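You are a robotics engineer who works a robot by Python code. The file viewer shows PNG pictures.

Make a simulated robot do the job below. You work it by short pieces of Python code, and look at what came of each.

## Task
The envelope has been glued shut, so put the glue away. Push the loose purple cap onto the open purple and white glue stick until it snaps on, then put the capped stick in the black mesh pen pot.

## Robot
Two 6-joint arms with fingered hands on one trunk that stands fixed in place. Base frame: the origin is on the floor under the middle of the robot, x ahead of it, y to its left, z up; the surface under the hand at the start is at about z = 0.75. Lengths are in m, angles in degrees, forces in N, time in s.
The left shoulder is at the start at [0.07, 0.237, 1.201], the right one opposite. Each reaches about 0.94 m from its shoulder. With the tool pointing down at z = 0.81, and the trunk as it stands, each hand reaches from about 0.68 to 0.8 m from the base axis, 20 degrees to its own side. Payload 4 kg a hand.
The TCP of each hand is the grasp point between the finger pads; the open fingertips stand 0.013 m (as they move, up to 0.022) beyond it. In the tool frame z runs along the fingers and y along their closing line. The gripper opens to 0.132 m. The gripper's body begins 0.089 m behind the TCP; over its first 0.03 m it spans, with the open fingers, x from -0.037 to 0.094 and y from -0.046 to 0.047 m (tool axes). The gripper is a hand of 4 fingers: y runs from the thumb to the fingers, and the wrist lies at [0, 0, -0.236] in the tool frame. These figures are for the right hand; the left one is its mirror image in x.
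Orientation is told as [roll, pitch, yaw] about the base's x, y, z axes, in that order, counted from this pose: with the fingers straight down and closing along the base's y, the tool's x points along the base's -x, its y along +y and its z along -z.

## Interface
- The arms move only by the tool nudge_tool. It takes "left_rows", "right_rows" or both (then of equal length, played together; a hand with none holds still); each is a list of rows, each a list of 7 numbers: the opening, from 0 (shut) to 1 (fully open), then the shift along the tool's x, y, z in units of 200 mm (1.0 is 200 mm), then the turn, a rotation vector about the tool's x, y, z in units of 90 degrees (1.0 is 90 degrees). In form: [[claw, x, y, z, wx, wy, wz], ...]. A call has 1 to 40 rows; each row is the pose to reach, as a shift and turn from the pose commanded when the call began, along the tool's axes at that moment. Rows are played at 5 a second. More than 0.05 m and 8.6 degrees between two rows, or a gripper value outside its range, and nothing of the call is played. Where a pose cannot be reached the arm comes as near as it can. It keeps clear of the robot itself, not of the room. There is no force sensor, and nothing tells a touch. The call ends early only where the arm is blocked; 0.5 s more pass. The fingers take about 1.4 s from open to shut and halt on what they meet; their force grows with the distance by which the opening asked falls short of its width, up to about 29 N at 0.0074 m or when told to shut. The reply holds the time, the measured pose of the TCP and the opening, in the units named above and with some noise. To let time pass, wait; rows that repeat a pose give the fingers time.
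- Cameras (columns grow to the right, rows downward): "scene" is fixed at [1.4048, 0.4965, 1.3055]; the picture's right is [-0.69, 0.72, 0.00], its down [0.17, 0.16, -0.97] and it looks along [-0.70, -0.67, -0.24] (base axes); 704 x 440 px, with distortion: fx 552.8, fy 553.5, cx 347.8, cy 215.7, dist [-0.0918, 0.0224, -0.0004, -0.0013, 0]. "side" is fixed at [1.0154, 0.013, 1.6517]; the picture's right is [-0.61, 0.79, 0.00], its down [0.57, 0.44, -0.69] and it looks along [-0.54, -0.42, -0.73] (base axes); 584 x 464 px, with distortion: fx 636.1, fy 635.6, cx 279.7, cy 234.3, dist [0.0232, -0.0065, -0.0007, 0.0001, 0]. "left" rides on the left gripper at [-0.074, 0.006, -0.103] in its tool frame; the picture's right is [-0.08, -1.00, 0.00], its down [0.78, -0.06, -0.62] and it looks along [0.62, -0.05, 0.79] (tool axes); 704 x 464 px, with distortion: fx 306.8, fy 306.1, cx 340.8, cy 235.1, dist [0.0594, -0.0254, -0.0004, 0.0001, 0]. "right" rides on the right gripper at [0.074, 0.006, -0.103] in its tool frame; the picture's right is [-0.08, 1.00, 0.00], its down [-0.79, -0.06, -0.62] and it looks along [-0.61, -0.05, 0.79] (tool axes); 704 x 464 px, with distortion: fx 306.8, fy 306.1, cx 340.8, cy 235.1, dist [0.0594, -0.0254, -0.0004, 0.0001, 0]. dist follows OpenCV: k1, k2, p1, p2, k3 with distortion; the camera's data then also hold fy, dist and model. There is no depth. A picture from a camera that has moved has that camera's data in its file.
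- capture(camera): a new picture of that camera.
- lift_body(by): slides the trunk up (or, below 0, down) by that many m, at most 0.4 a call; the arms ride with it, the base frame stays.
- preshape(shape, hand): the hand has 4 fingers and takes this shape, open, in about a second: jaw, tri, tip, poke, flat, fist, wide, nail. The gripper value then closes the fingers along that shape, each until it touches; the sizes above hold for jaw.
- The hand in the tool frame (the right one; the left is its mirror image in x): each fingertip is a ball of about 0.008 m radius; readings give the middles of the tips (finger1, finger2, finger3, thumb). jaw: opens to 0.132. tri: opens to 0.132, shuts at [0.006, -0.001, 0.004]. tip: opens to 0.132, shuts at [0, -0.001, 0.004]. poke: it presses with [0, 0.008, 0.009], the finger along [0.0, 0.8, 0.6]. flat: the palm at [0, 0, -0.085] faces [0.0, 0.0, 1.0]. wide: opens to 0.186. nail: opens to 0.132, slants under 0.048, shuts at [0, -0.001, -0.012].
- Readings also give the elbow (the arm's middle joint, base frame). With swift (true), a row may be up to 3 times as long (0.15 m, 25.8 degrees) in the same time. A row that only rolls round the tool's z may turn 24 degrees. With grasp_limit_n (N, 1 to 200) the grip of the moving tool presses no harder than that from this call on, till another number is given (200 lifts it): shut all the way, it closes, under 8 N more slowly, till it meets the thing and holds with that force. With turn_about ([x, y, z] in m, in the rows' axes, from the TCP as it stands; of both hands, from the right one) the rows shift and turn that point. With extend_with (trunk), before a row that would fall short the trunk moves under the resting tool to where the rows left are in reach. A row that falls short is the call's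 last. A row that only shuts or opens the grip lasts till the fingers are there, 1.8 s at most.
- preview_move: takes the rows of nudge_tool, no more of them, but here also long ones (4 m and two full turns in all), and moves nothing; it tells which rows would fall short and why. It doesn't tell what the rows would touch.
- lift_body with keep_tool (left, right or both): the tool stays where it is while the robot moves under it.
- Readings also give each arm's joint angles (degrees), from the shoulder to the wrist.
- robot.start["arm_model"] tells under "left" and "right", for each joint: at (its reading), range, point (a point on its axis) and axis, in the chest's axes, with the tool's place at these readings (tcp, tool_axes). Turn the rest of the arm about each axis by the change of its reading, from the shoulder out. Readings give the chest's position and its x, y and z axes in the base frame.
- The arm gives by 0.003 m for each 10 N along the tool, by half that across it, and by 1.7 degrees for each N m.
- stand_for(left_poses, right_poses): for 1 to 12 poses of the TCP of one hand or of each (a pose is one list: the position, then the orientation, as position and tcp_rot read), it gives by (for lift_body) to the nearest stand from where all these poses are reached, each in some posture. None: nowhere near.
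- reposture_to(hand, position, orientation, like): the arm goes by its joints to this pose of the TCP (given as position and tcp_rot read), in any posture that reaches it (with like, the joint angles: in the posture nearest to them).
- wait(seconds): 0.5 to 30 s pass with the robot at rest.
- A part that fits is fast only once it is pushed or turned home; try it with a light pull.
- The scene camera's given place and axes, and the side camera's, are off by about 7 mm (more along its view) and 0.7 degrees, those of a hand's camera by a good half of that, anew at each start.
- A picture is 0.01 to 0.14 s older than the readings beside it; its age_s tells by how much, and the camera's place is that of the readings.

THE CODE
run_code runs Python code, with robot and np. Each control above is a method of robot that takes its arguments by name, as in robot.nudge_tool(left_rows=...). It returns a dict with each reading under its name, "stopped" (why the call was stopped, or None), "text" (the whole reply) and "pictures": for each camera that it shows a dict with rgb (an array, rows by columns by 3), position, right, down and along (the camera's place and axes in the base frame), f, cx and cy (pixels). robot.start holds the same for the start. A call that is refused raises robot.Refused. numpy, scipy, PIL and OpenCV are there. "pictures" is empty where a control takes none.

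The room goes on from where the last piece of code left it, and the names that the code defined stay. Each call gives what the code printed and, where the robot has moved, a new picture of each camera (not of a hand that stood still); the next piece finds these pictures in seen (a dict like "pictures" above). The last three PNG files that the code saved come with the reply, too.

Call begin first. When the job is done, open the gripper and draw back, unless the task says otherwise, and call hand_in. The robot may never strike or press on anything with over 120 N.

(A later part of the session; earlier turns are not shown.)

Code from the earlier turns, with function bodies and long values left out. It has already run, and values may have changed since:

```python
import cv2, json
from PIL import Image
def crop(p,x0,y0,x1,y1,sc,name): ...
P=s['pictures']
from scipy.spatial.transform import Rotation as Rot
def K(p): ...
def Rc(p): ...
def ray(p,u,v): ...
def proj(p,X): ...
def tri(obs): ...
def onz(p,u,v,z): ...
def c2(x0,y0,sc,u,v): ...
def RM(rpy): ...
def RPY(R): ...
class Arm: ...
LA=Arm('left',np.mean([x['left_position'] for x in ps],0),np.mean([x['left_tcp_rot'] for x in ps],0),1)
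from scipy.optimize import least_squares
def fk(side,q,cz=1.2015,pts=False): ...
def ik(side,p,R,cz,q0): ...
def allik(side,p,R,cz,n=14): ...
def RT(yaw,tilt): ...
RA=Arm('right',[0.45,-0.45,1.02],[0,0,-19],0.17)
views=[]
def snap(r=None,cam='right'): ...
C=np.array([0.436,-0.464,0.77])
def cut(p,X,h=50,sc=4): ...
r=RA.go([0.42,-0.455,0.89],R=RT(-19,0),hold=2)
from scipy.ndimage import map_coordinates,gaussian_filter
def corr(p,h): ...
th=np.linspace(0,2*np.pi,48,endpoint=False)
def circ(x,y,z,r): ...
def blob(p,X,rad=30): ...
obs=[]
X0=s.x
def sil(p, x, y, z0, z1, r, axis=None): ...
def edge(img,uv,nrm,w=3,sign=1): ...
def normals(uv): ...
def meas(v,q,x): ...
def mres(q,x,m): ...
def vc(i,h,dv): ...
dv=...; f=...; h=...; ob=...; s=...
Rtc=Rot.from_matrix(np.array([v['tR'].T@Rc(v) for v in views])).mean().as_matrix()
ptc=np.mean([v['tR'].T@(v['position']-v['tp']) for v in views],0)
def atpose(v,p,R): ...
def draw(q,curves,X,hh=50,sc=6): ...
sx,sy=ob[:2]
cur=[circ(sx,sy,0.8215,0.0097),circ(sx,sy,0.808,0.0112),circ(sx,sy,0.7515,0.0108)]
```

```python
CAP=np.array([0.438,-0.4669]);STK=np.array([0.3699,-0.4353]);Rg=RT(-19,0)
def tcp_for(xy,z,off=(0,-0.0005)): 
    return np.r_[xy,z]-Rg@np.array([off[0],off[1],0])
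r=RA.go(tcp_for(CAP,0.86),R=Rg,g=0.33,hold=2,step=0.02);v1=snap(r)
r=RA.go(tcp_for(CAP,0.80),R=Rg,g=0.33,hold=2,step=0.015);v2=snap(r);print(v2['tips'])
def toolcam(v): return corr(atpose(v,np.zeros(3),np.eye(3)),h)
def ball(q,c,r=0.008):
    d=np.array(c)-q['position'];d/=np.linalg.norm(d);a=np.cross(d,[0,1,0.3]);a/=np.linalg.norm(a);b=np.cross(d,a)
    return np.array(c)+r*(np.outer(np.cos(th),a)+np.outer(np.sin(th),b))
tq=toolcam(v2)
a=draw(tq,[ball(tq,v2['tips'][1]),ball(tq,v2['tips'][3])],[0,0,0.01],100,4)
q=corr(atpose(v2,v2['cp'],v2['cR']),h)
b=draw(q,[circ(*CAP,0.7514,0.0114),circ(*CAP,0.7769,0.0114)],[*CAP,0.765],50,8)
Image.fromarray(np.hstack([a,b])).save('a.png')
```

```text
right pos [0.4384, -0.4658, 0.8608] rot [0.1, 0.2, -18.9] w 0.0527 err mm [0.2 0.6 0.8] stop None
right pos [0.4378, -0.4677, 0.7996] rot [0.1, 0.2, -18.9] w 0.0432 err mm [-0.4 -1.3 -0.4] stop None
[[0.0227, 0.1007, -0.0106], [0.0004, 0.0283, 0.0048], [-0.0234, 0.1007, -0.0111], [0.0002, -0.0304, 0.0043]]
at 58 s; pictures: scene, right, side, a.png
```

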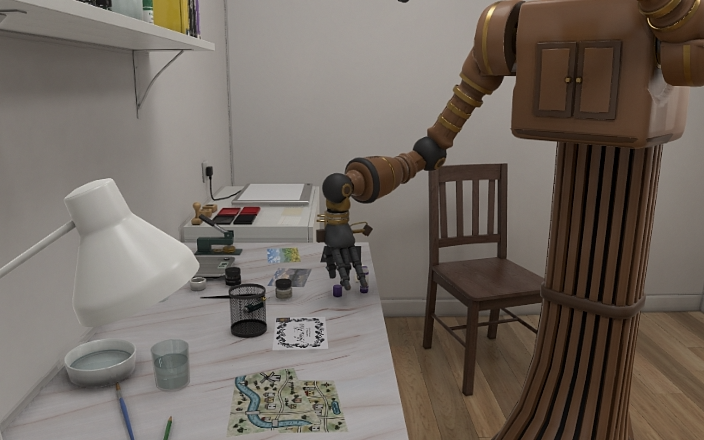

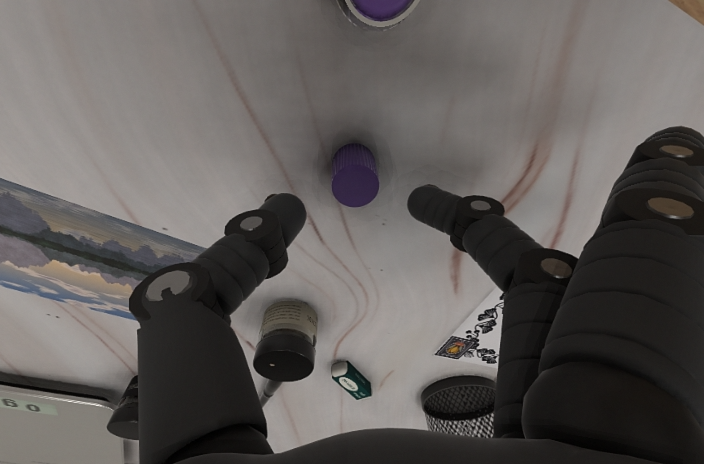

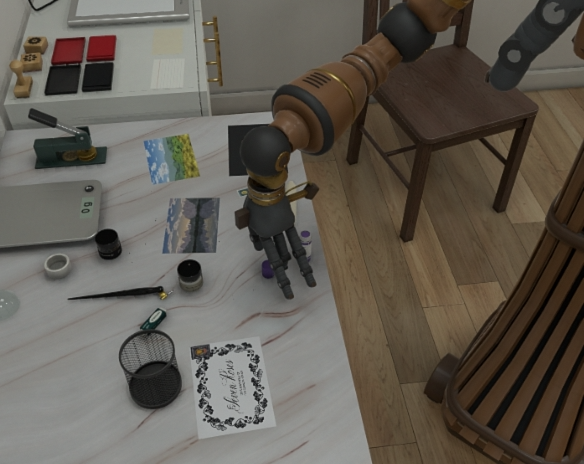

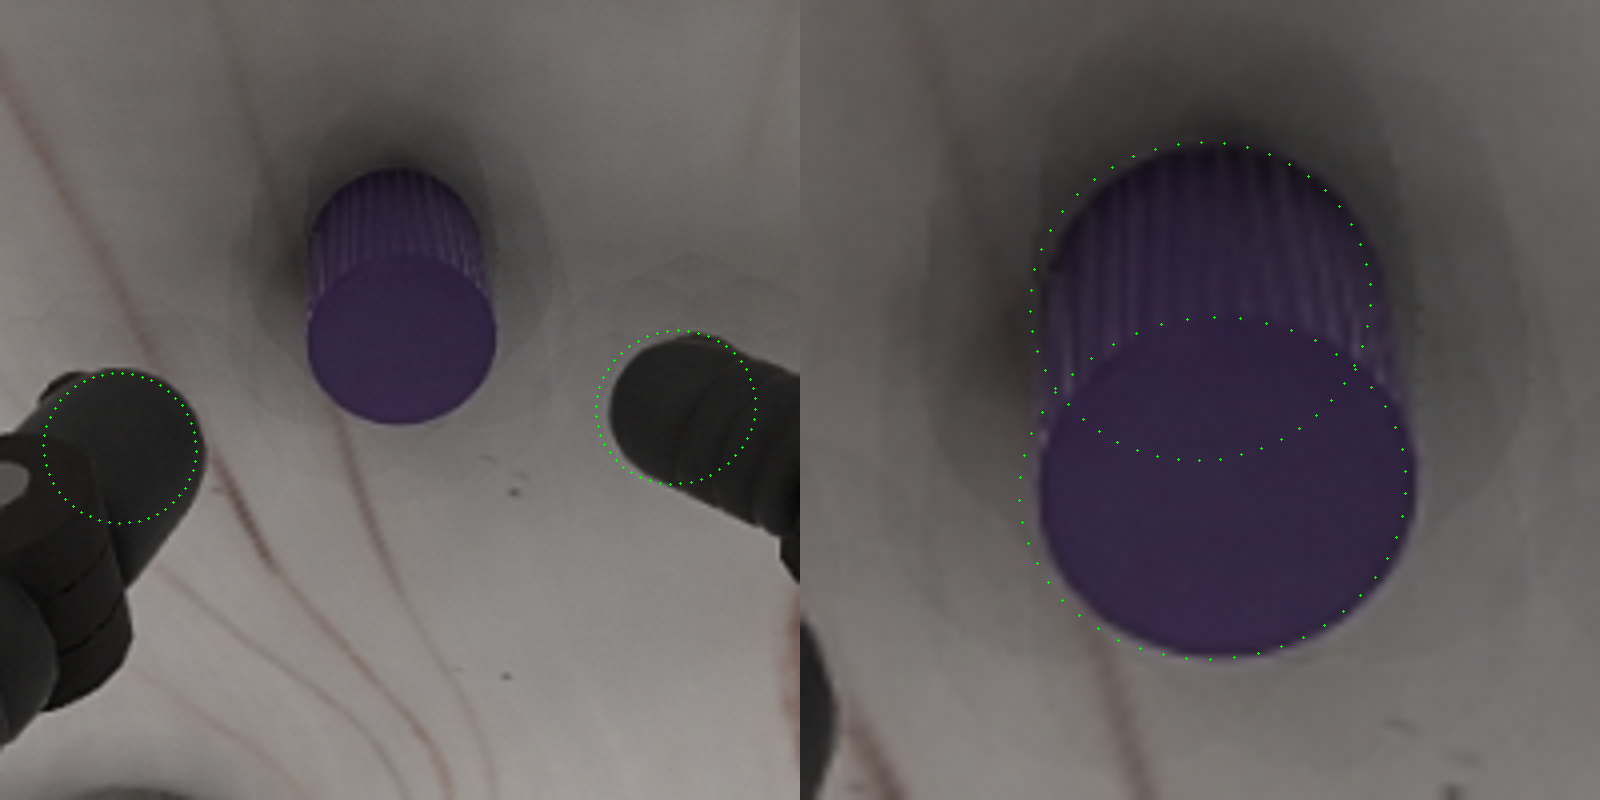

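```python
r=RA.go(tcp_for(CAP,0.7725),R=Rg,g=0.27,hold=3,step=0.01);v3=snap(r);print(v3['tips'])
def capfit(v,x0,free=(0,1),excl=None,show=None):
    # cap in the tool frame: x,y,z of lower rim, tilt about x, y
    tq=toolcam(v);G=gaussian_filter(v['rgb'][...,1].astype(float),0.5);x=np.array(x0,float)
    def pts(x):
        R=Rot.from_rotvec([x[3],x[4],0]).as_matrix()
        return np.r_[circ(0,0,0,0.01125),circ(0,0,-0.0255,0.01125)]@R.T+x[:3]
    for it in range(3):
        uv=proj(tq,pts(x));hull=cv2.convexHull(uv.astype(np.float32),returnPoints=False)[:,0]
        n=np.r_[normals(uv[:48]),normals(uv[48:])];ms=[]
        for k in hull:
            if excl and excl(k,n[k]): continue
            e,g,ok=edge(G,uv[k],n[k],w=4 if it==0 else 2.5)
            if ok and g>6: ms.append((k,e,n[k]))
        def f(y):
            z=x.copy();z[list(free)]=y;U=proj(tq,pts(z));return [(U[k]-e)@nn for k,e,nn in ms]
        s=least_squares(f,x[list(free)],loss='soft_l1',f_scale=.4,x_scale=0.001);x[list(free)]=s.x
    if show: Image.fromarray(draw(tq,[pts(x)],[0,0,0.008],70,6)).save(show)
    return x,np.std(s.fun),len(ms)
print(capfit(v3,[0,0,0.0211,0,0],show='a.png'));print(capfit(v3,[0,0,0.0211,0,0],free=(0,1,2)))
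print(capfit(v2,[0,0,0.0486,0,0]))
```

```text
right pos [0.4376, -0.4675, 0.7728] rot [0.1, 0.2, -18.9] w 0.0357 err mm [-0.6 -1.1  0.3] stop None
[[0.0232, 0.0975, -0.008], [-0.0004, 0.0259, 0.0047], [-0.0225, 0.099, -0.0092], [0.0002, -0.028, 0.0035]]
(array([-0.0012, -0.0014,  0.0211,  0.    ,  0.    ]), np.float64(0.3354284509666741), 50)
(array([-0.0011, -0.0014,  0.0209,  0.    ,  0.    ]), np.float64(0.3356605200844907), 50)
(array([-0.0001,  0.0003,  0.0486,  0.    ,  0.    ]), np.float64(0.3363788970337228), 50)
at 60 s; pictures: scene, right, side, a.png
```

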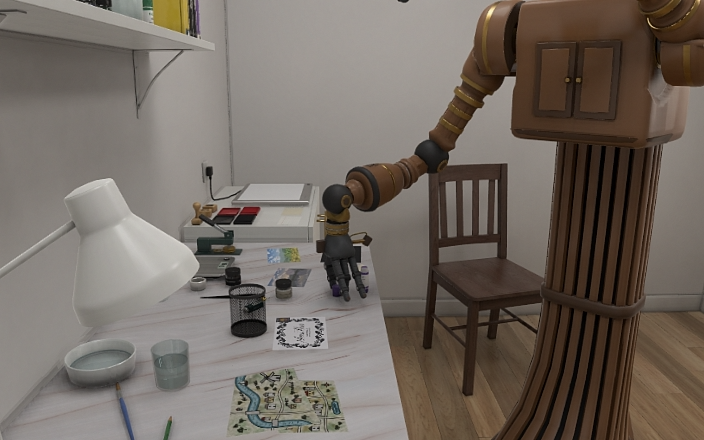

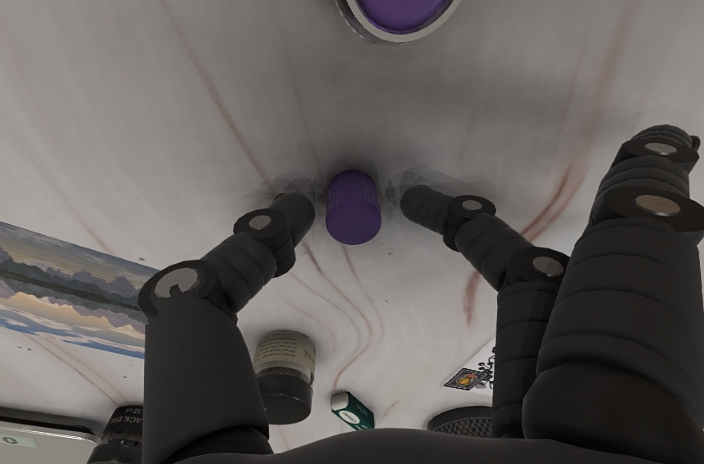

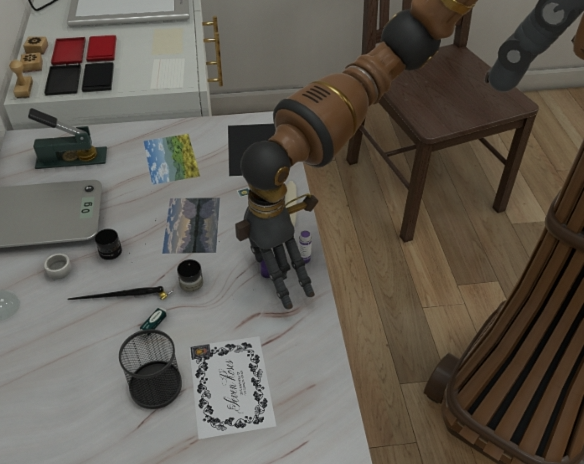

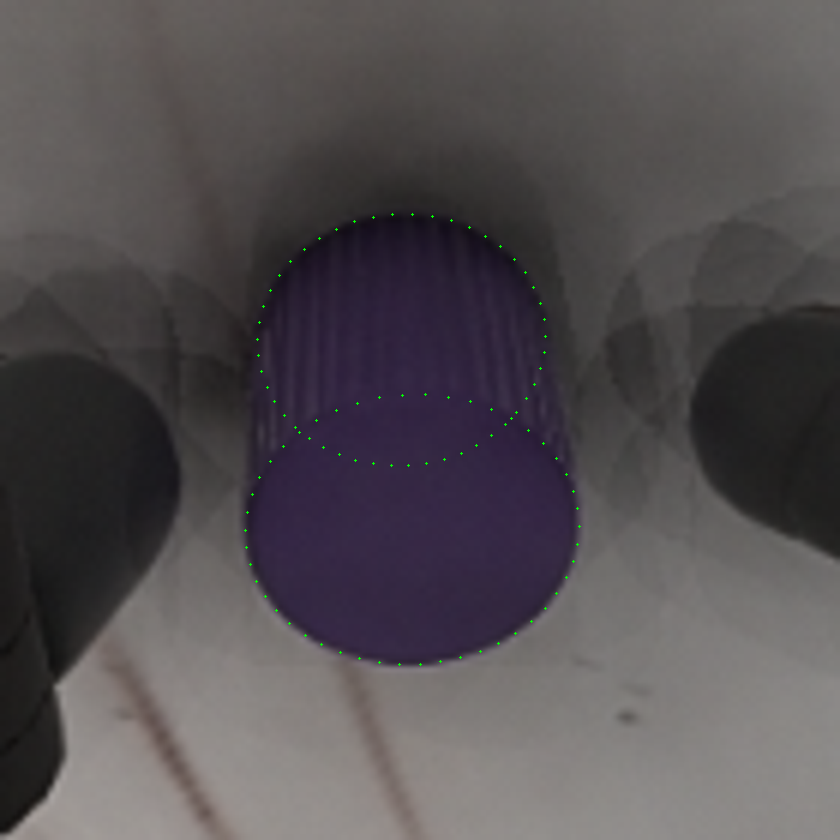

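```python
for it in range(3):
    x,sd,n=capfit(v3,[0,0,0.0211,0,0]);print(x,sd,n)
    if np.linalg.norm(x[:2])<0.0004: break
    r=RA.go(RA.p+Rg@np.array([x[0],x[1],0]),hold=2);v3=snap(r)
print(capfit(v3,[0,0,0.0211,0,0],show='a.png'),RA.p)
robot.wait(seconds=1);print(capfit(snap(r),[0,0,0.0211,0,0]))
```

```text
[-0.0012 -0.0014  0.0211  0.      0.    ] 0.3354284509666741 50
right pos [0.4388, -0.4679, 0.7722] rot [0.1, 0.2, -18.9] w 0.0361 err mm [-0.1  0.3 -0.3] stop None
[-0.0001 -0.001   0.0211  0.      0.    ] 0.303242540313179 50
right pos [0.4391, -0.4684, 0.7727] rot [0.1, 0.2, -18.9] w 0.0361 err mm [0.4 0.8 0.2] stop None
[0.0007 0.0004 0.0211 0.     0.    ] 0.1708044097386953 49
right pos [0.4377, -0.4673, 0.7731] rot [0.1, 0.2, -18.9] w 0.0361 err mm [-0.4  1.2  0.6] stop None
(array([-0.0008, -0.0002,  0.0211,  0.    ,  0.    ]), np.float64(0.3663071422011989), 50) [ 0.4381 -0.4685  0.7725]
(array([-0.0006, -0.0002,  0.0211,  0.    ,  0.    ]), np.float64(0.3158392777458946), 49)
at 63 s; pictures: scene, side, a.png
```

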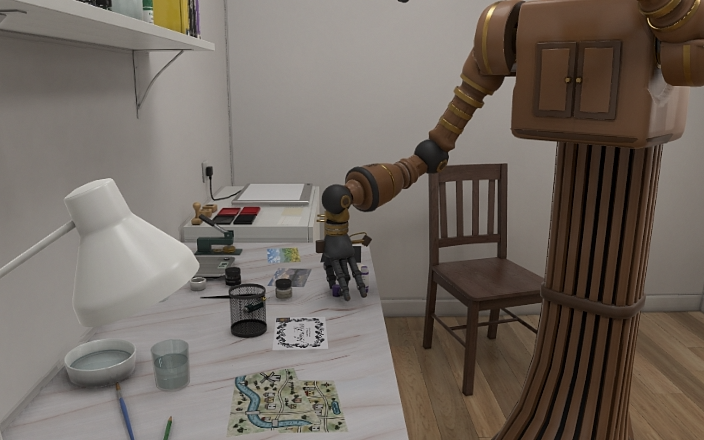

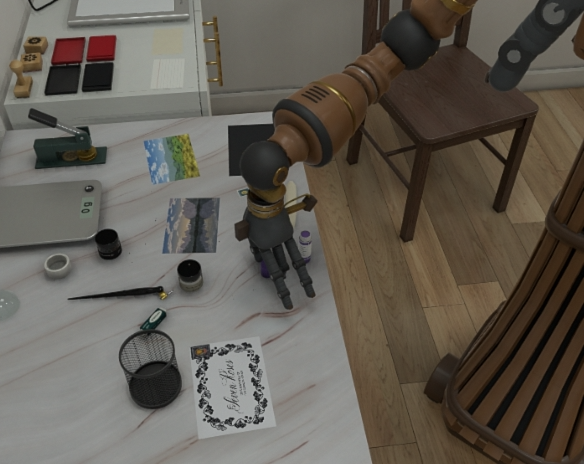

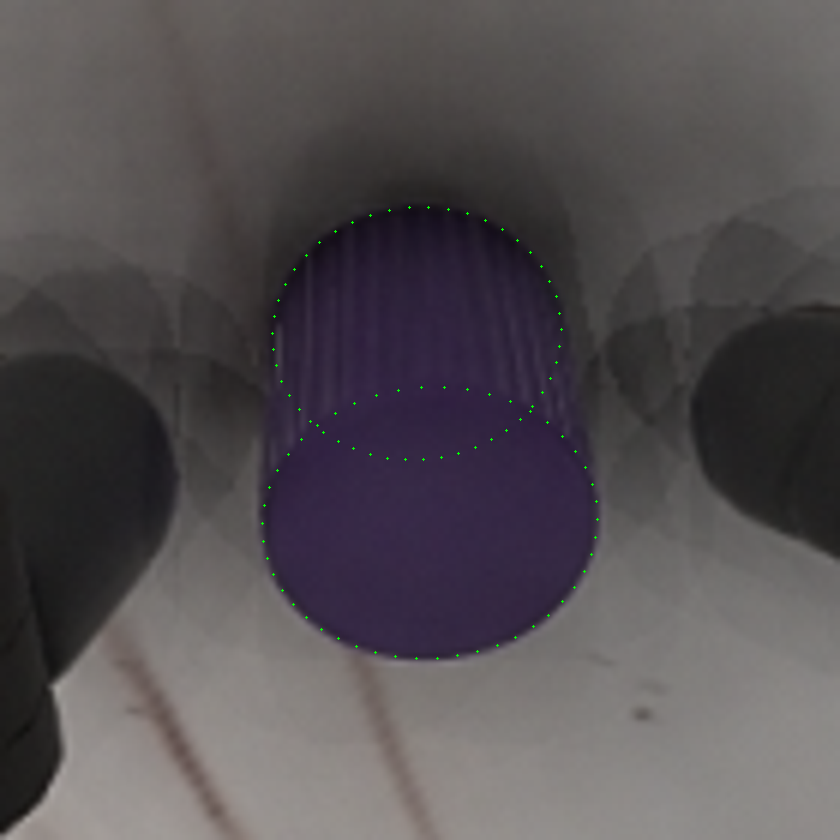

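```python
r=RA.go(g=0.21,hold=2)
r=RA.go(g=0.0,hold=3,grasp_limit_n=7);v4=snap(r);print(v4['tips'])
ex=lambda k,n: abs(n[0])>0.93 and k<48
print(capfit(v4,[0,0,0.0211,0,0],excl=ex));print(capfit(v4,[0,0,0.0211,0,0],free=(0,1,3,4),excl=ex,show='a.png'))
```

```text
right pos [0.4377, -0.4676, 0.7734] rot [0.1, 0.2, -18.9] w 0.0265 err mm [-0.4  0.9  0.9] stop None
right pos [0.4378, -0.4674, 0.7731] rot [0.1, 0.2, -18.9] w 0.0218 err mm [-0.3  1.1  0.6] stop None
[[0.0236, 0.079, 0.0026], [0.001, 0.0169, 0.0041], [-0.0228, 0.0797, 0.003], [0.0001, -0.019, 0.0027]]
(array([-0.0023,  0.0001,  0.0211,  0.    ,  0.    ]), np.float64(0.15991729769803842), 38)
(array([-0.0017,  0.0001,  0.0211,  0.0027,  0.0484]), np.float64(0.1605517053547317), 41)
at 66 s; pictures: scene, right, side, a.png
```

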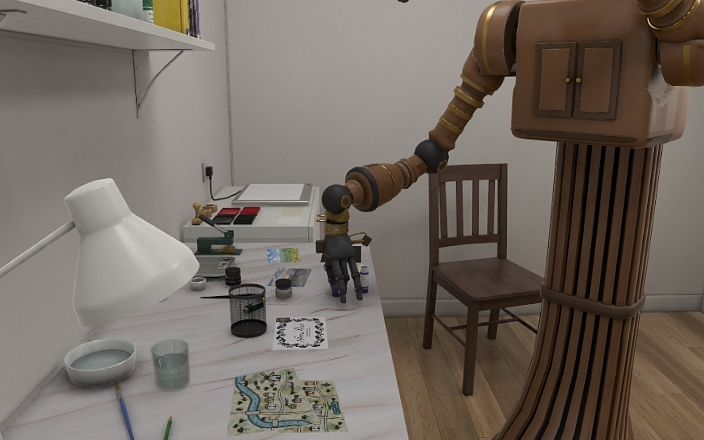

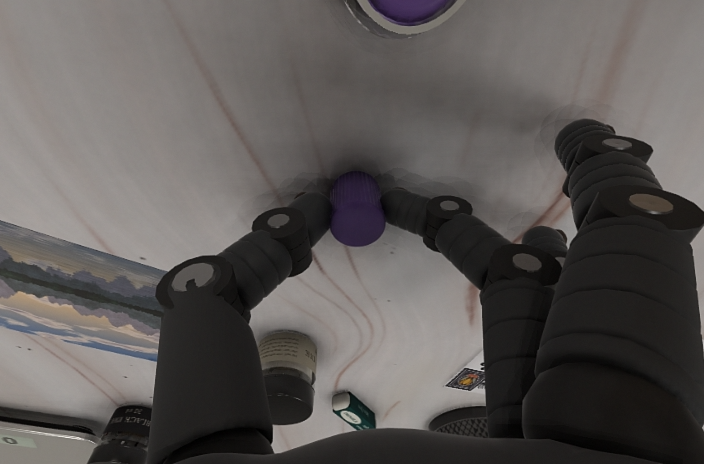

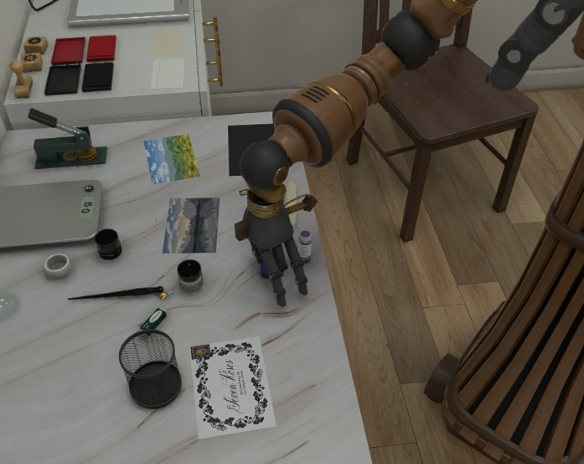

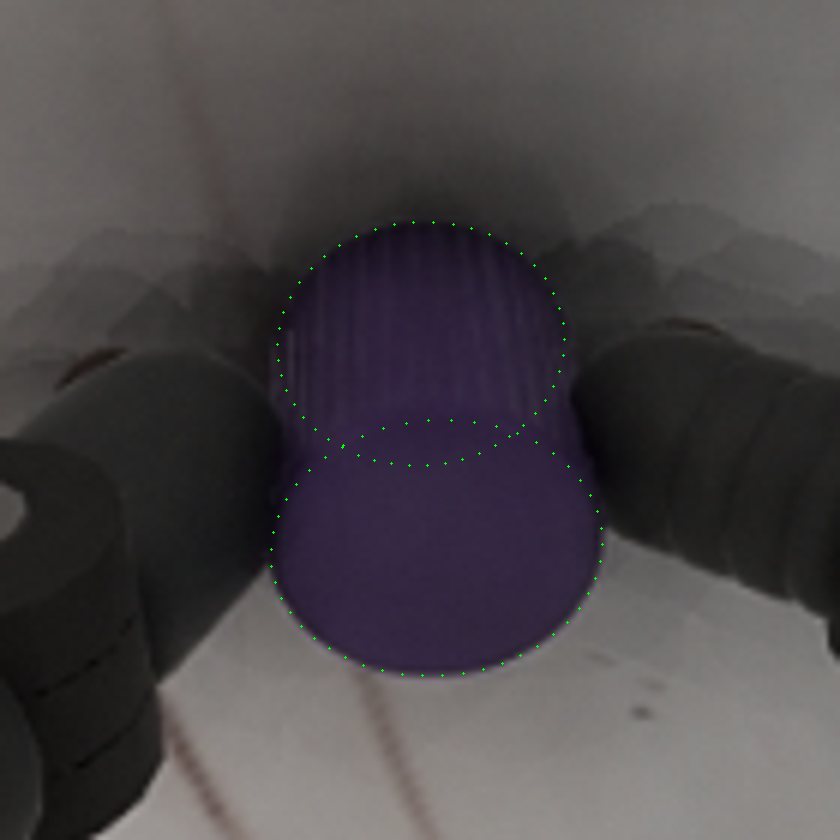

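```python
plc=np.array([-0.074,0.006,-0.103])
def leftpose(cam,target,down):
    d=np.array(target)-cam;az=np.arctan2(d[1],d[0]);hd=np.array([np.cos(az),np.sin(az),0]);a=np.radians(down)
    z=hd*np.cos(a)-np.array([0,0,1])*np.sin(a);x=hd*np.sin(a)+np.array([0,0,1])*np.cos(a)
    R=np.c_[x,np.cross(z,x),z];return cam-R@plc,R
for cam in ([0.46,-0.13,0.83],[0.46,-0.10,0.83],[0.48,-0.08,0.83]):
  for down in (12,25):
    p,R=leftpose(np.array(cam),[0.37,-0.435,0.82],down)
    sol=allik('left',p,R,1.4,8)
    print(cam,down,p,RPY(R),[(np.round(q).astype(int).tolist(),np.round(fk('left',q,1.4,True)[2][3],2).tolist()) for q in sol])
print(onz(P['right'],440,395,0.76))
```

```text
[0.46, -0.13, 0.83] 12 [ 0.4329 -0.2431  0.881 ] [ 0.     78.     73.5596] []
[0.46, -0.13, 0.83] 25 [ 0.4305 -0.2512  0.8535] [-0.     65.     73.5596] []
[0.46, -0.1, 0.83] 12 [ 0.4357 -0.2137  0.881 ] [ 0.     78.     74.9622] [([20, -21, 0, 43, -122, 84, -23], [0.21, 0.11, 1.1])]
[0.46, -0.1, 0.83] 25 [ 0.4335 -0.2219  0.8535] [ 0.     65.     74.9622] []
[0.48, -0.08, 0.83] 12 [ 0.4514 -0.1927  0.881 ] [-0.     78.     72.7839] [([25, -19, 0, 37, -120, 85, -25], [0.24, 0.12, 1.11])]
[0.48, -0.08, 0.83] 25 [ 0.4488 -0.2008  0.8535] [ 0.     65.     72.7839] [([21, -22, 0, 45, -136, 82, -19], [0.22, 0.1, 1.1])]
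[ 1.32   -0.1698  0.76  ]
at 66 s; pictures: none, as the robot has not moved
```

```python
pL,RL=leftpose(np.array([0.46,-0.10,0.83]),[0.37,-0.435,0.82],12)
hi=np.array([0.50,-0.13,1.08]);q,e=ik('left',hi,RL,1.4,[20,-21,0,43,-122,84,-23]);print(q,e)
for t in np.linspace(0,1,5): print(ik('left',hi+(pL-hi)*t,RL,1.4,q))
r=robot.reposture_to(hand='left',position=hi.tolist(),orientation=RPY(RL).tolist(),like=[float(x) for x in q]);print(r['text'])
LA=Arm('left',hi,RPY(RL),1.0)
print(LA.prev(pL))
```

```text
[  20.8876  -18.5466    0.       79.4186 -117.5149  103.4594    8.4485] 2.982178470005897e-11
(array([  20.8876,  -18.5466,    0.    ,   79.4186, -117.5149,  103.4594,
          8.4485]), np.float64(2.982178470005897e-11))
(array([  18.0217,  -20.0099,    0.    ,   74.2585, -120.6576,  100.1464,
          1.1354]), np.float64(4.1178697402131137e-13))
(array([  16.5053,  -20.9067,    0.    ,   67.1206, -122.7207,   95.8184,
         -6.325 ]), np.float64(2.0444284806452537e-08))
(array([  16.7401,  -21.2802,    0.    ,   57.3686, -123.4411,   90.3984,
        -14.1856]), np.float64(8.679113701446241e-10))
(array([  19.75  ,  -21.1874,    0.    ,   43.1053, -122.1791,   83.5204,
        -23.4003]), np.float64(2.933011524578929e-10))
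Traceback (most recent call last):
  File "code20", line 5, in <module>
    r=robot.reposture_to(hand='left',position=hi.tolist(),orientation=RPY(RL).tolist(),like=[float(x) for x in q]);print(r['text'])
Refused: it found no way there; nothing moved
at 66 s; pictures: scene, side
```

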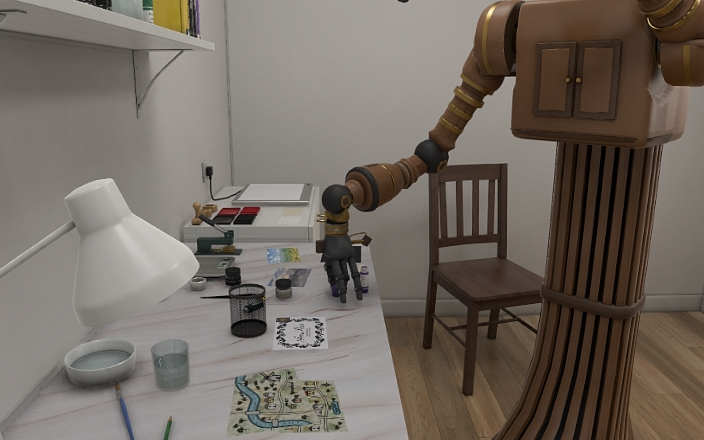

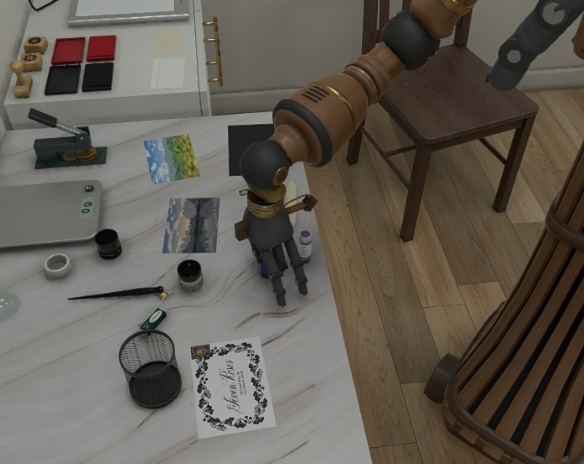

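```python
r=robot.wait(seconds=0.5);LA=Arm('left',r['left_position'],r['left_tcp_rot'],1.0);q0=np.array(r['left_joint angles'])
def jrows(A,qs,n):
    rows=[];path=[]
    for qa,qb in zip(qs[:-1],qs[1:]):
        for t in np.linspace(0,1,n+1)[1:]:
            p,R=fk(A.n,qa+(qb-qa)*t,1.4015);path.append((p,R))
            rows.append([A.g,*map(float,A.R.T@(p-A.p)/0.2),*map(float,Rot.from_matrix(A.R.T@R).as_rotvec(degrees=True)/90)])
    return rows,path
for cam,down in (([0.46,-0.10,0.83],12),([0.48,-0.08,0.84],10),([0.50,-0.06,0.85],10)):
    pL,RL=leftpose(np.array(cam),[0.37,-0.435,0.82],down)
    q1,e=ik('left',pL,RL,1.4015,[20,-21,0,43,58,-83,157]);qm=np.array([55,-12,0,40,35,-100,135.])
    rows,path=jrows(LA,[q0,qm,q1],12)
    print(cam,np.round(q1),e,robot.preview_move(left_rows=rows)['text'])
print(np.array([p for p,R in path]))
```

```text
[0.46, -0.1, 0.83] [ 20. -21.   0.  42.  58. -83. 156.] 4.587866650552893e-11 left hand would fall short: row 7, 8, 9, 10, 11, 12, 13, 14, 15, 16, 17, 18, 19, 20, 21, 22, 23, 24 (row 7: joint 3 at its end (1 is at the shoulder); short by 0.033 m and 4.0 degrees; no clear posture reaches the last pose from here; with extend_with the robot looks for a place from which the rows are in reach)
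left fingertips at the last pose, as now bent (base frame): [[0.362, -0.197, 0.859], [0.361, -0.201, 0.881], [0.36, -0.206, 0.904], [0.506, -0.239, 0.881]]
[0.48, -0.08, 0.84] [ 24. -19.   0.  39.  62. -87. 156.] 9.195039829293091e-09 left hand would fall short: row 7, 8, 9, 10, 11, 12, 13, 14, 15, 16, 17, 18, 19, 20, 21, 22, 23, 24 (row 7: joint 3 at its end (1 is at the shoulder); short by 0.033 m and 4.0 degrees; no clear posture reaches the last pose from here; with extend_with the robot looks for a place from which the rows are in reach)
left fingertips at the last pose, as now bent (base frame): [[0.379, -0.172, 0.872], [0.378, -0.176, 0.895], [0.377, -0.179, 0.918], [0.521, -0.219, 0.895]]
[0.5, -0.06, 0.85] [ 28. -17.   0.  37.  63. -90. 156.] 3.98735135925106e-11 left hand would fall short: row 7, 8, 9, 10, 11, 12, 13, 14, 15, 16, 17, 18, 19, 20, 21, 22, 23, 24 (row 7: joint 3 at its end (1 is at the shoulder); short by 0.033 m and 4.0 degrees; the last pose is in reach with the trunk moved by -0.8 m; with extend_with the robot looks for a place from which the rows are in reach)
left fingertips at the last pose, as now bent (base frame): [[0.396, -0.148, 0.882], [0.395, -0.152, 0.905], [0.393, -0.156, 0.928], [0.537, -0.2, 0.905]]
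[[ 0.6776 -0.0174  1.4056]
 [ 0.6872 -0.0234  1.3731]
 [ 0.6946 -0.0288  1.3403]
 [ 0.6998 -0.0335  1.3074]
 [ 0.7029 -0.0376  1.2743]
 [ 0.7038 -0.0409  1.2414]
 [ 0.7026 -0.0435  1.2086]
 [ 0.6992 -0.0453  1.1761]
 [ 0.6936 -0.0465  1.1441]
 [ 0.6859 -0.0469  1.1127]
 [ 0.676  -0.0467  1.082 ]
 [ 0.6641 -0.0458  1.0523]
 [ 0.6489 -0.0581  1.0348]
 [ 0.6333 -0.0701  1.0183]
 [ 0.6173 -0.0818  1.0028]
 [ 0.601  -0.0932  0.9884]
 [ 0.5844 -0.1042  0.975 ]
 [ 0.5678 -0.1148  0.9625]
 [ 0.5511 -0.125   0.9509]
 [ 0.5343 -0.1349  0.9402]
 [ 0.5176 -0.1443  0.9303]
 [ 0.501  -0.1533  0.9212]
 [ 0.4845 -0.1618  0.9127]
 [ 0.4682 -0.1699  0.905 ]]
at 66 s; pictures: scene, side
```

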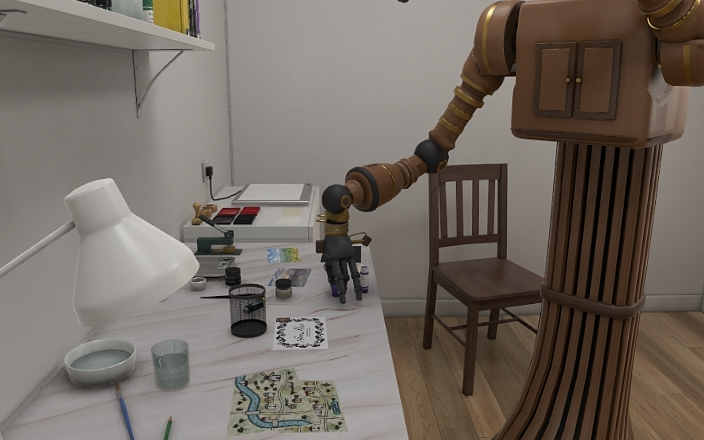

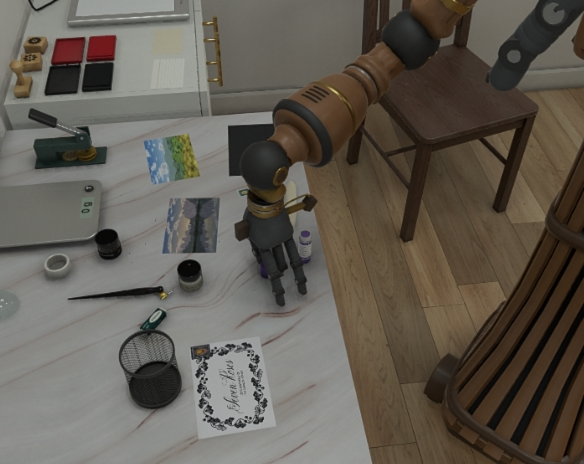

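```python
def avg(n=4,r_=None):
    vs=[]
    for i in range(n):
        if i: robot.wait(seconds=0.5)
        vs.append(snap(r_ or r))
    v=dict(vs[-1]);v['rgb']=np.mean([x['rgb'].astype(float) for x in vs],0);return v
def enh(v,box,sc=8,lo=15,hi=110):
    a=np.clip((v['rgb'][box[1]:box[3],box[0]:box[2]].astype(float)-lo)/(hi-lo),0,1)*255
    return cv2.resize(a.astype(np.uint8),None,fx=sc,fy=sc,interpolation=cv2.INTER_CUBIC)
v4a=avg(4)
box=(315,155,400,260)
Image.fromarray(np.hstack([enh(v3,box,9,15,90),enh(v4a,box,9,15,90)])).save('a.png')
for v in (v3,v4a):
    print(np.round(v['rgb'][165:215,353:361].astype(float).mean(1)[:,2],0))
```

```text
[38. 35. 37. 29. 27. 31. 34. 37. 40. 42. 45. 48. 50. 52. 54. 55. 57. 58.
 59. 60. 60. 60. 61. 62. 62. 63. 64. 64. 64. 65. 66. 66. 65. 65. 66. 64.
 63. 64. 63. 63. 64. 65. 66. 67. 67. 68. 68. 68. 69. 69.]
[41. 38. 35. 33. 32. 33. 25. 26. 30. 32. 34. 37. 39. 41. 43. 45. 46. 48.
 49. 50. 51. 52. 53. 53. 54. 55. 55. 56. 56. 56. 57. 57. 58. 59. 59. 60.
 59. 58. 56. 56. 55. 56. 56. 57. 58. 58. 59. 59. 60. 60.]
at 68 s; pictures: scene, side, a.png
```

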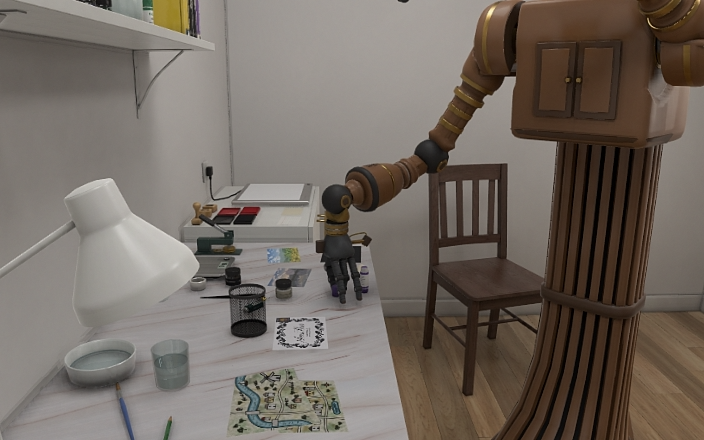

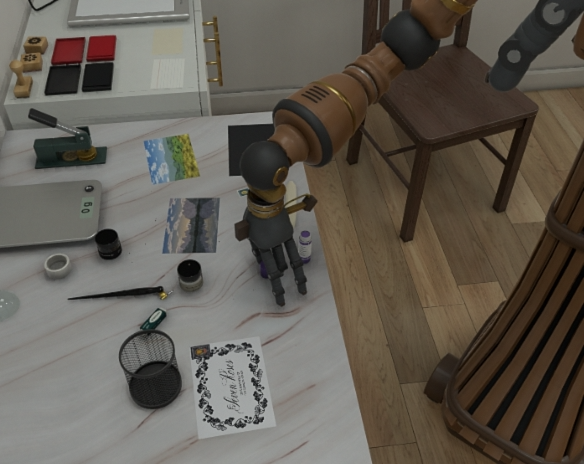

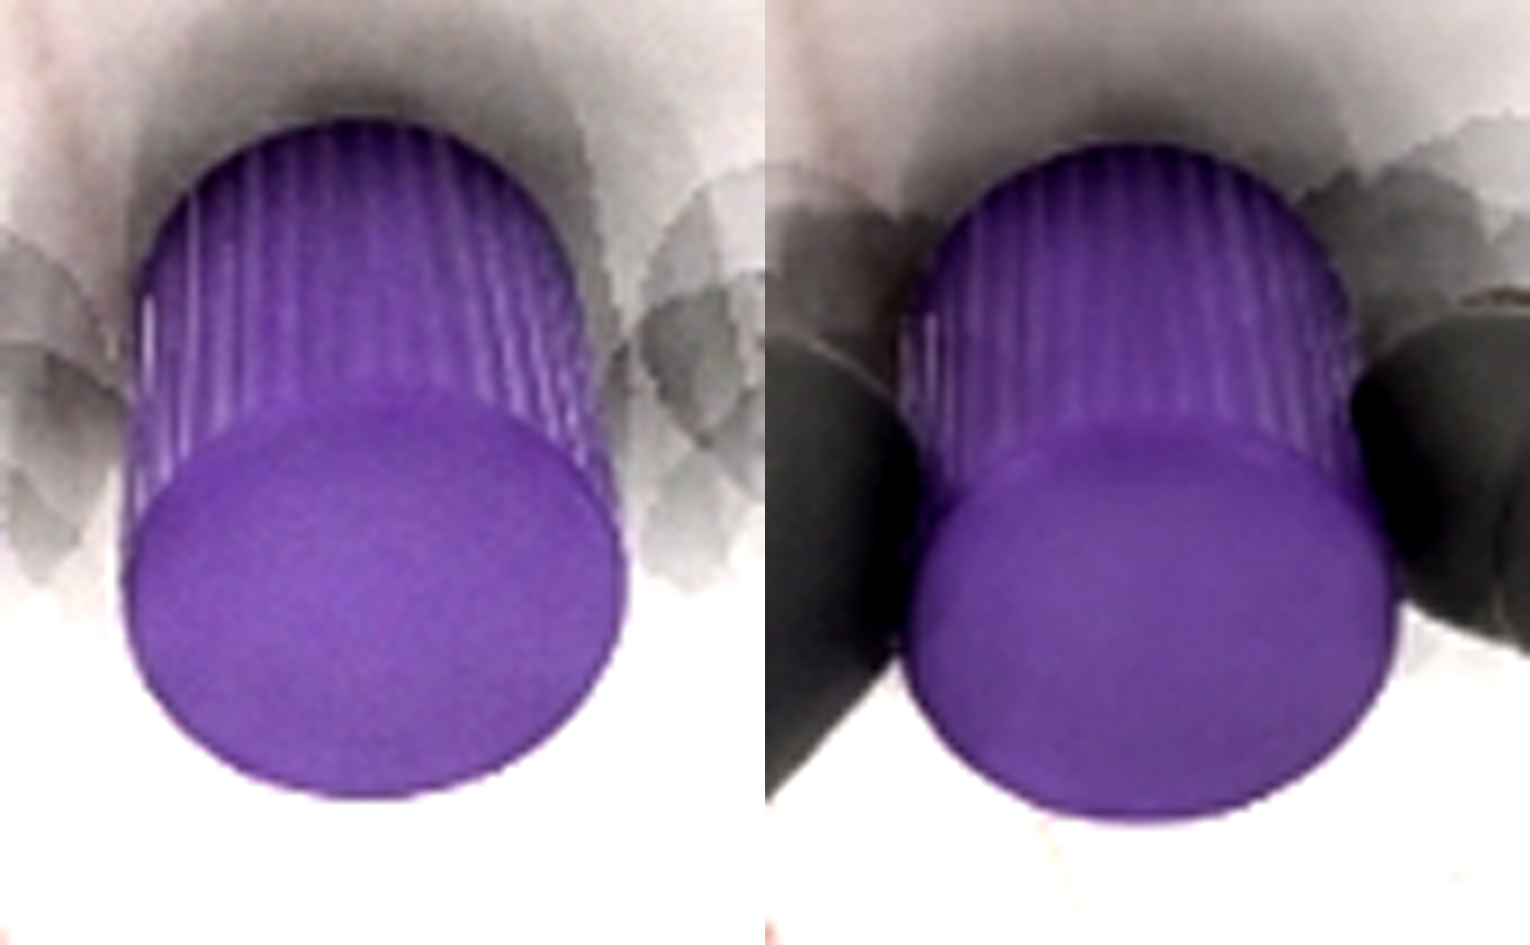

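```python
r=RA.go(g=0.25,hold=4);v=snap(r);x,sd,n=capfit(v,[-0.002,0,0.0211,0,0]);print('open',x,sd,n)
for it in range(3):
    d=x[:2]-[0.0005,0.0001]
    if np.linalg.norm(d)<0.0005: break
    r=RA.go(RA.p+Rg@np.r_[d*0.8,0],hold=2);v=snap(r);x,sd,n=capfit(v,[0,0,0.0211,0,0]);print(x,sd,n)
v5=avg(3);print(capfit(v5,[0,0,0.0211,0,0]),capfit(v5,[0,0,0.0211,0,0],free=(0,1,2)))
r=RA.go(g=0.2,hold=2)
r=RA.go(g=0.0,hold=3,grasp_limit_n=7);v6=avg(3);print(v6['tips'])
print(capfit(v6,[0,0,0.0211,0,0],excl=ex))
Image.fromarray(np.hstack([enh(v5,box,9,15,90),enh(v6,box,9,15,90)])).save('a.png')
```

```text
right pos [0.4377, -0.4674, 0.7731] rot [0.1, 0.2, -18.9] w 0.0338 err mm [-0.4  1.1  0.6] stop None
open [-0.002   0.0003  0.0211  0.      0.    ] 0.17098924893422193 48
right pos [0.4406, -0.4675, 0.7732] rot [0.1, 0.2, -18.9] w 0.0338 err mm [0.6 1.5 0.7] stop None
[ 0.0003 -0.0001  0.0211  0.      0.    ] 0.39620246971443884 49
(array([-0.0002,  0.0001,  0.0211,  0.    ,  0.    ]), np.float64(0.20104808628710966), 49) (array([0.0002, 0.0001, 0.0205, 0.    , 0.    ]), np.float64(0.20314540444014553), 49)
right pos [0.4403, -0.4676, 0.7732] rot [0.1, 0.2, -18.9] w 0.0258 err mm [0.3 1.4 0.7] stop None
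right pos [0.4403, -0.4676, 0.7732] rot [0.1, 0.2, -18.9] w 0.0192 err mm [0.3 1.4 0.7] stop None
[[0.0238, 0.0835, 0.0003], [0.0001, 0.0174, 0.0052], [-0.0231, 0.0872, 0.0], [0.0004, -0.0188, 0.0037]]
(array([-0.0011,  0.0005,  0.0211,  0.    ,  0.    ]), np.float64(0.33248994814624777), 39)
at 76 s; pictures: scene, side, a.png
```

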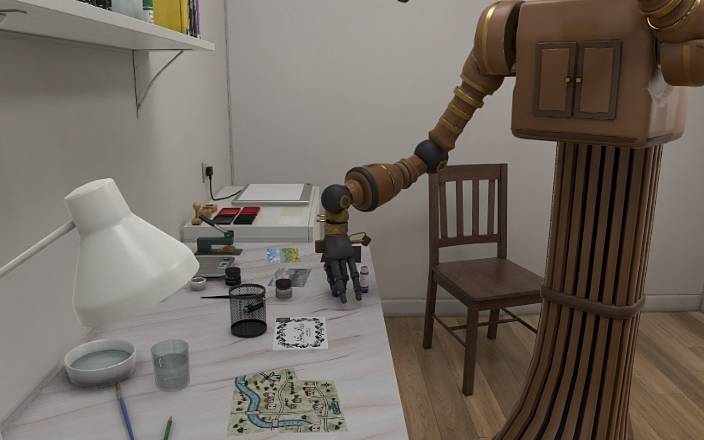

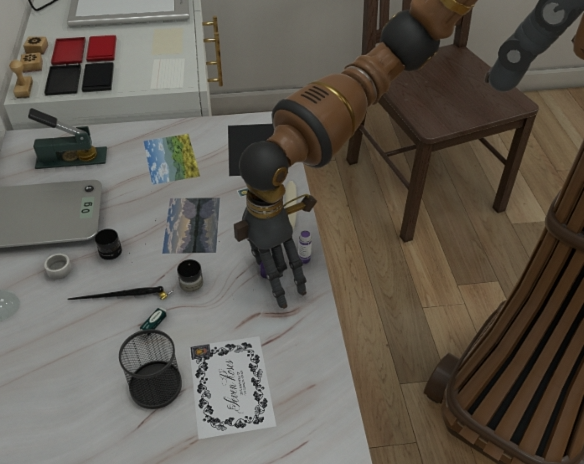

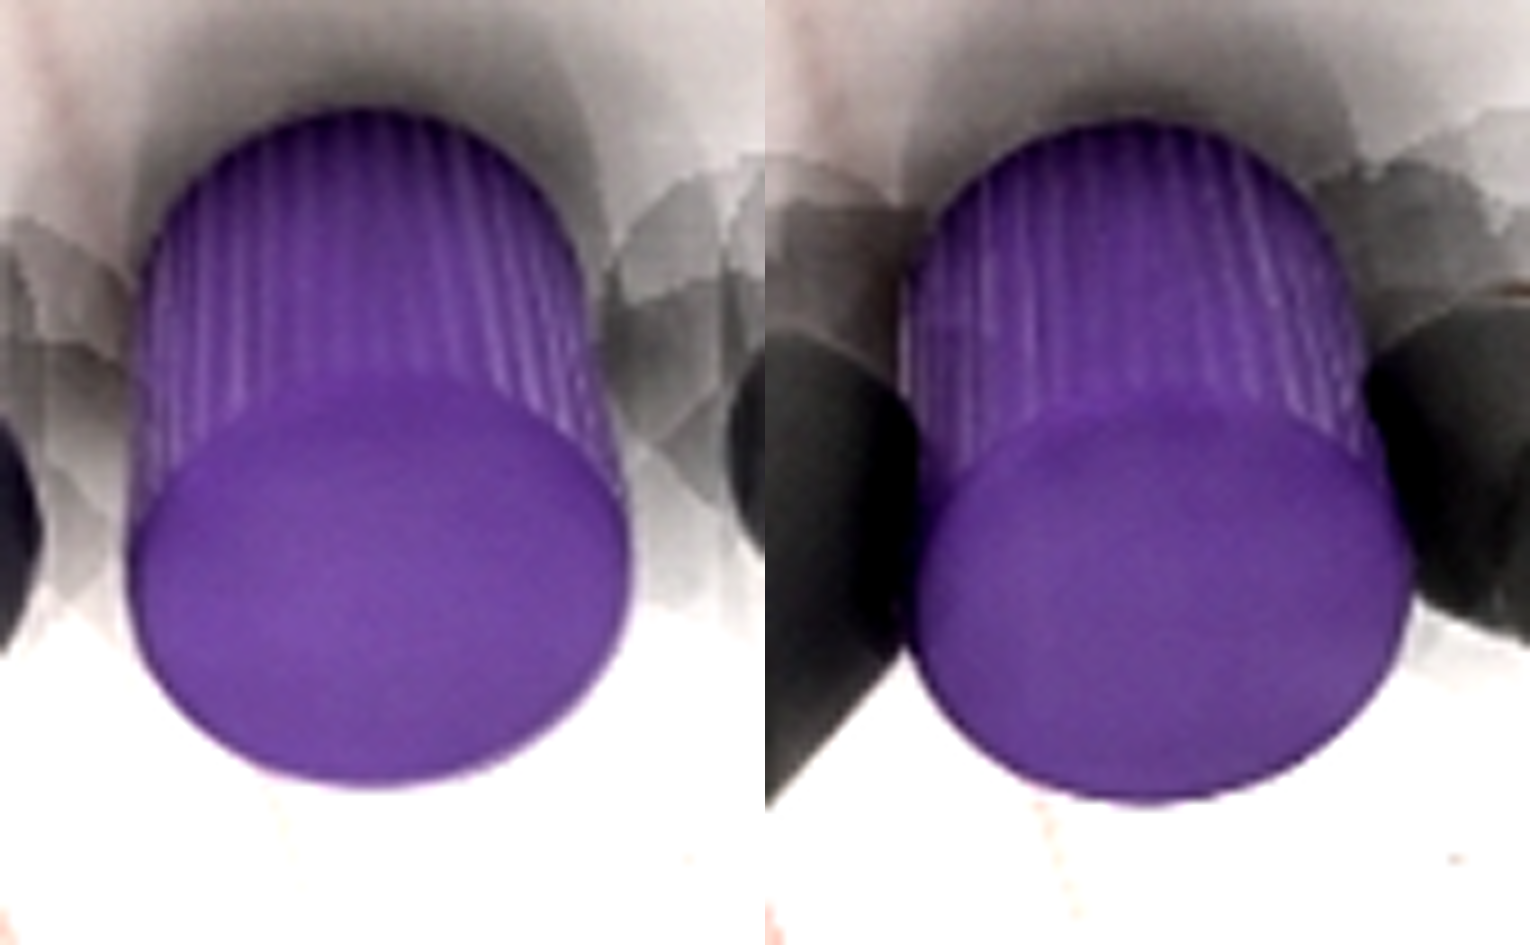

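```python
r=RA.go(g=0.0,hold=2,grasp_limit_n=12)
r=RA.go(RA.p+[0,0,0.016],step=0.008,hold=0)
r=RA.go([RA.p[0],RA.p[1],0.865],step=0.015,hold=2)
v7=avg(3);print(v7['tips'])
print(capfit(v7,[-0.001,0,0.0211,0,0],excl=ex));print(capfit(v7,[-0.001,0,0.0211,0,0],free=(0,1,2,3),excl=ex));print(capfit(v7,[-0.001,0,0.0211,0,0],free=(0,1,2,3,4),excl=ex,show='b.png'))
Image.fromarray(np.hstack([enh(v6,box,9,15,90),enh(v7,box,9,15,110)])).save('a.png')
```

```text
right pos [0.4403, -0.4676, 0.7732] rot [0.1, 0.2, -18.9] w 0.0194 err mm [0.3 1.4 0.7] stop None
right pos [0.4395, -0.4683, 0.7892] rot [0.1, 0.2, -18.9] w 0.0194 err mm [-0.5  0.7  0.7] stop None
right pos [0.4403, -0.4684, 0.8654] rot [0.1, 0.2, -18.9] w 0.0194 err mm [0.3 0.6 0.4] stop None
[[0.023, 0.0776, 0.0039], [0.0001, 0.0174, 0.0052], [-0.0231, 0.0872, 0.0], [0.0004, -0.0182, 0.0029]]
(array([-0.0014,  0.0006,  0.0211,  0.    ,  0.    ]), np.float64(0.5144948025618666), 41)
(array([-0.0001, -0.    ,  0.0193,  0.0364,  0.    ]), np.float64(0.11775283397377814), 41)
Traceback (most recent call last):
  File "code24", line 6, in <module>
    print(capfit(v7,[-0.001,0,0.0211,0,0],excl=ex));print(capfit(v7,[-0.001,0,0.0211,0,0],free=(0,1,2,3),excl=ex));print(capfit(v7,[-0.001,0,0.0211,0,0],free=(0,1,2,3,4),excl=ex,show='b.png'))
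                                                                                                                         ~~~~~~^^^^^^^^^^^^^^^^^^^^^^^^^^^^^^^^^^^^^^^^^^^^^^^^^^^^^^^^^^^^^^^^
  File "code16", line 19, in capfit
    if show: Image.fromarray(draw(tq,[pts(x)],[0,0,0.008],70,6)).save(show)
                             ~~~~^^^^^^^^^^^^^^^^^^^^^^^^^^^^^^
  File "code14", line 13, in draw
    im=np.array(Image.fromarray(q['rgb']).crop((u-hh,v-hh,u+hh,v+hh)).resize((2*hh*sc,2*hh*sc),Image.BICUBIC))
                ~~~~~~~~~~~~~~~^^^^^^^^^^
TypeError: Cannot handle this data type: (1, 1, 3), <f8
at 80 s; pictures: scene, right, side
```

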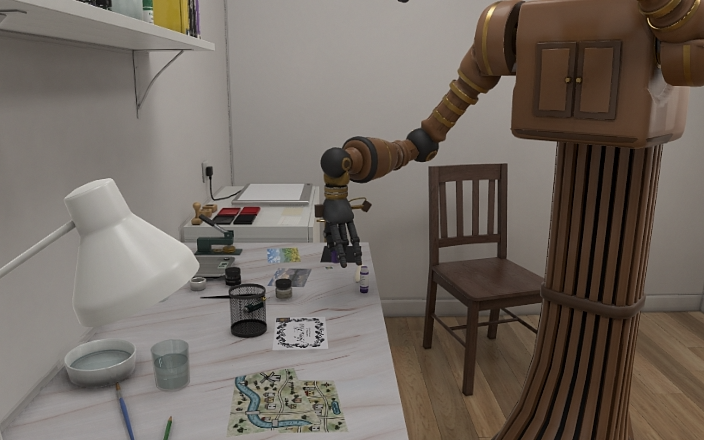

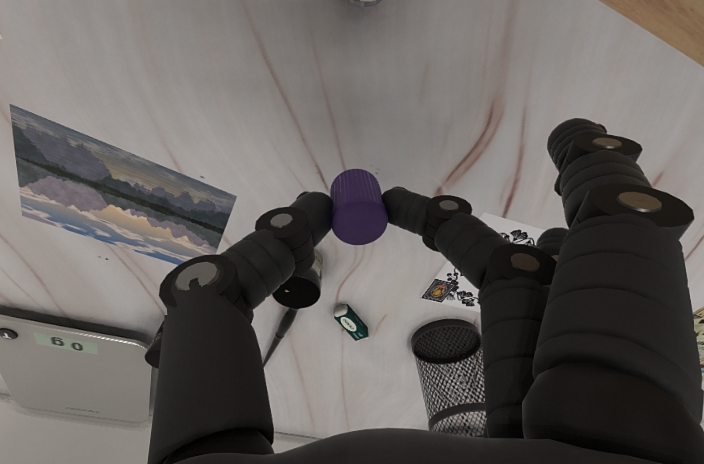

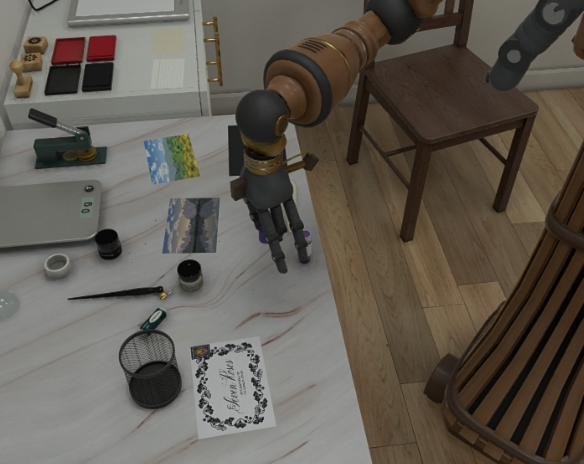

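```python
_draw=draw
def draw(q,curves,X,hh=50,sc=6,gain=1.6):
    q=dict(q);q['rgb']=np.clip(np.array(q['rgb'],float)*gain,0,255).astype(np.uint8);return _draw(q,curves,X,hh,sc)
print(capfit(v7,[-0.001,0,0.0211,0,0],free=(0,1,2,3,4),excl=ex))
capx=capfit(v7,[-0.001,0,0.0211,0,0],free=(0,1,2,3),excl=ex)[0]
Rl=Rg@Rot.from_rotvec([-capx[3],0,0]).as_matrix()
def over(zrim,dxy=(0,0)): return np.r_[STK+dxy,zrim]-Rl@capx[:3]
r=RA.go(over(0.862),R=Rl,step=0.015,hold=3);v8=avg(3)
# ring heights of the stick from the earlier views
def ringmeas(v,q,x,y,z,rad,sign,half=55,w=3):
    G=gaussian_filter(np.array(v['rgb'],float)[...,1],0.5)
    c=circ(x,y,z,rad);uv=proj(q,c);n=normals(uv);az=np.arctan2(*(q['position'][:2]-[x,y])[::-1]);out=[]
    for k in range(48):
        if abs((th[k]-az+np.pi)%(2*np.pi)-np.pi)>np.radians(half): continue
        if not(4<uv[k,1]<460): continue
        e,g,ok=edge(G,uv[k],n[k],w=w,sign=sign)
        if ok and g>6: out.append((k,e,n[k]))
    return out
rings={'bandtop':[0.807,0.0112,-1],'bandbot':[0.802,0.0112,1],'base':[0.7515,0.0108,1],'lowband':[0.766,0.0112,-1]}
for nm,(z,rad,sg) in rings.items():
    zs=[]
    for i in [0,1,2,3,4,5,6,8]:
        q=vc(i,h,dv);zz=z
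        for it in range(2):
            ms=ringmeas(views[i],q,*STK,zz,rad,sg,w=2.5)
            if len(ms)<4: zz=np.nan;break
            zz=least_squares(lambda a:[(proj(q,circ(*STK,a[0],rad))[k]-e)@n for k,e,n in ms],[zz],x_scale=.001,loss='soft_l1').x[0]
        zs.append(zz)
    print(nm,np.array(zs))
q=corr(atpose(v8,v8['cp'],v8['cR']),h)
Image.fromarray(draw(q,[circ(*STK,0.8206,0.0085)]+[circ(*STK,z,rad) for z,rad,_ in rings.values()],[*STK,0.82],80,6)).save('a.png')
```

```text
(array([-0.0002, -0.    ,  0.0198,  0.0367,  0.0175]), np.float64(0.11681567289228086), 41)
right pos [0.3692, -0.4367, 0.8816] rot [2.1, 0.3, -18.8] w 0.0191 err mm [-0.4 -0.8  0.3] stop None
bandtop [0.8078 0.8082 0.8085 0.8078 0.8085 0.8087 0.8087 0.8087]
bandbot [0.8018 0.8023 0.8026 0.8021 0.8026 0.8027 0.8026 0.8025]
base [0.7517 0.7526 0.7526 0.7522 0.7524 0.7522 0.7523    nan]
lowband [0.7685 0.7693 0.7695 0.7685 0.7694 0.7693 0.7693 0.7634]
at 83 s; pictures: scene, right, side, a.png
```

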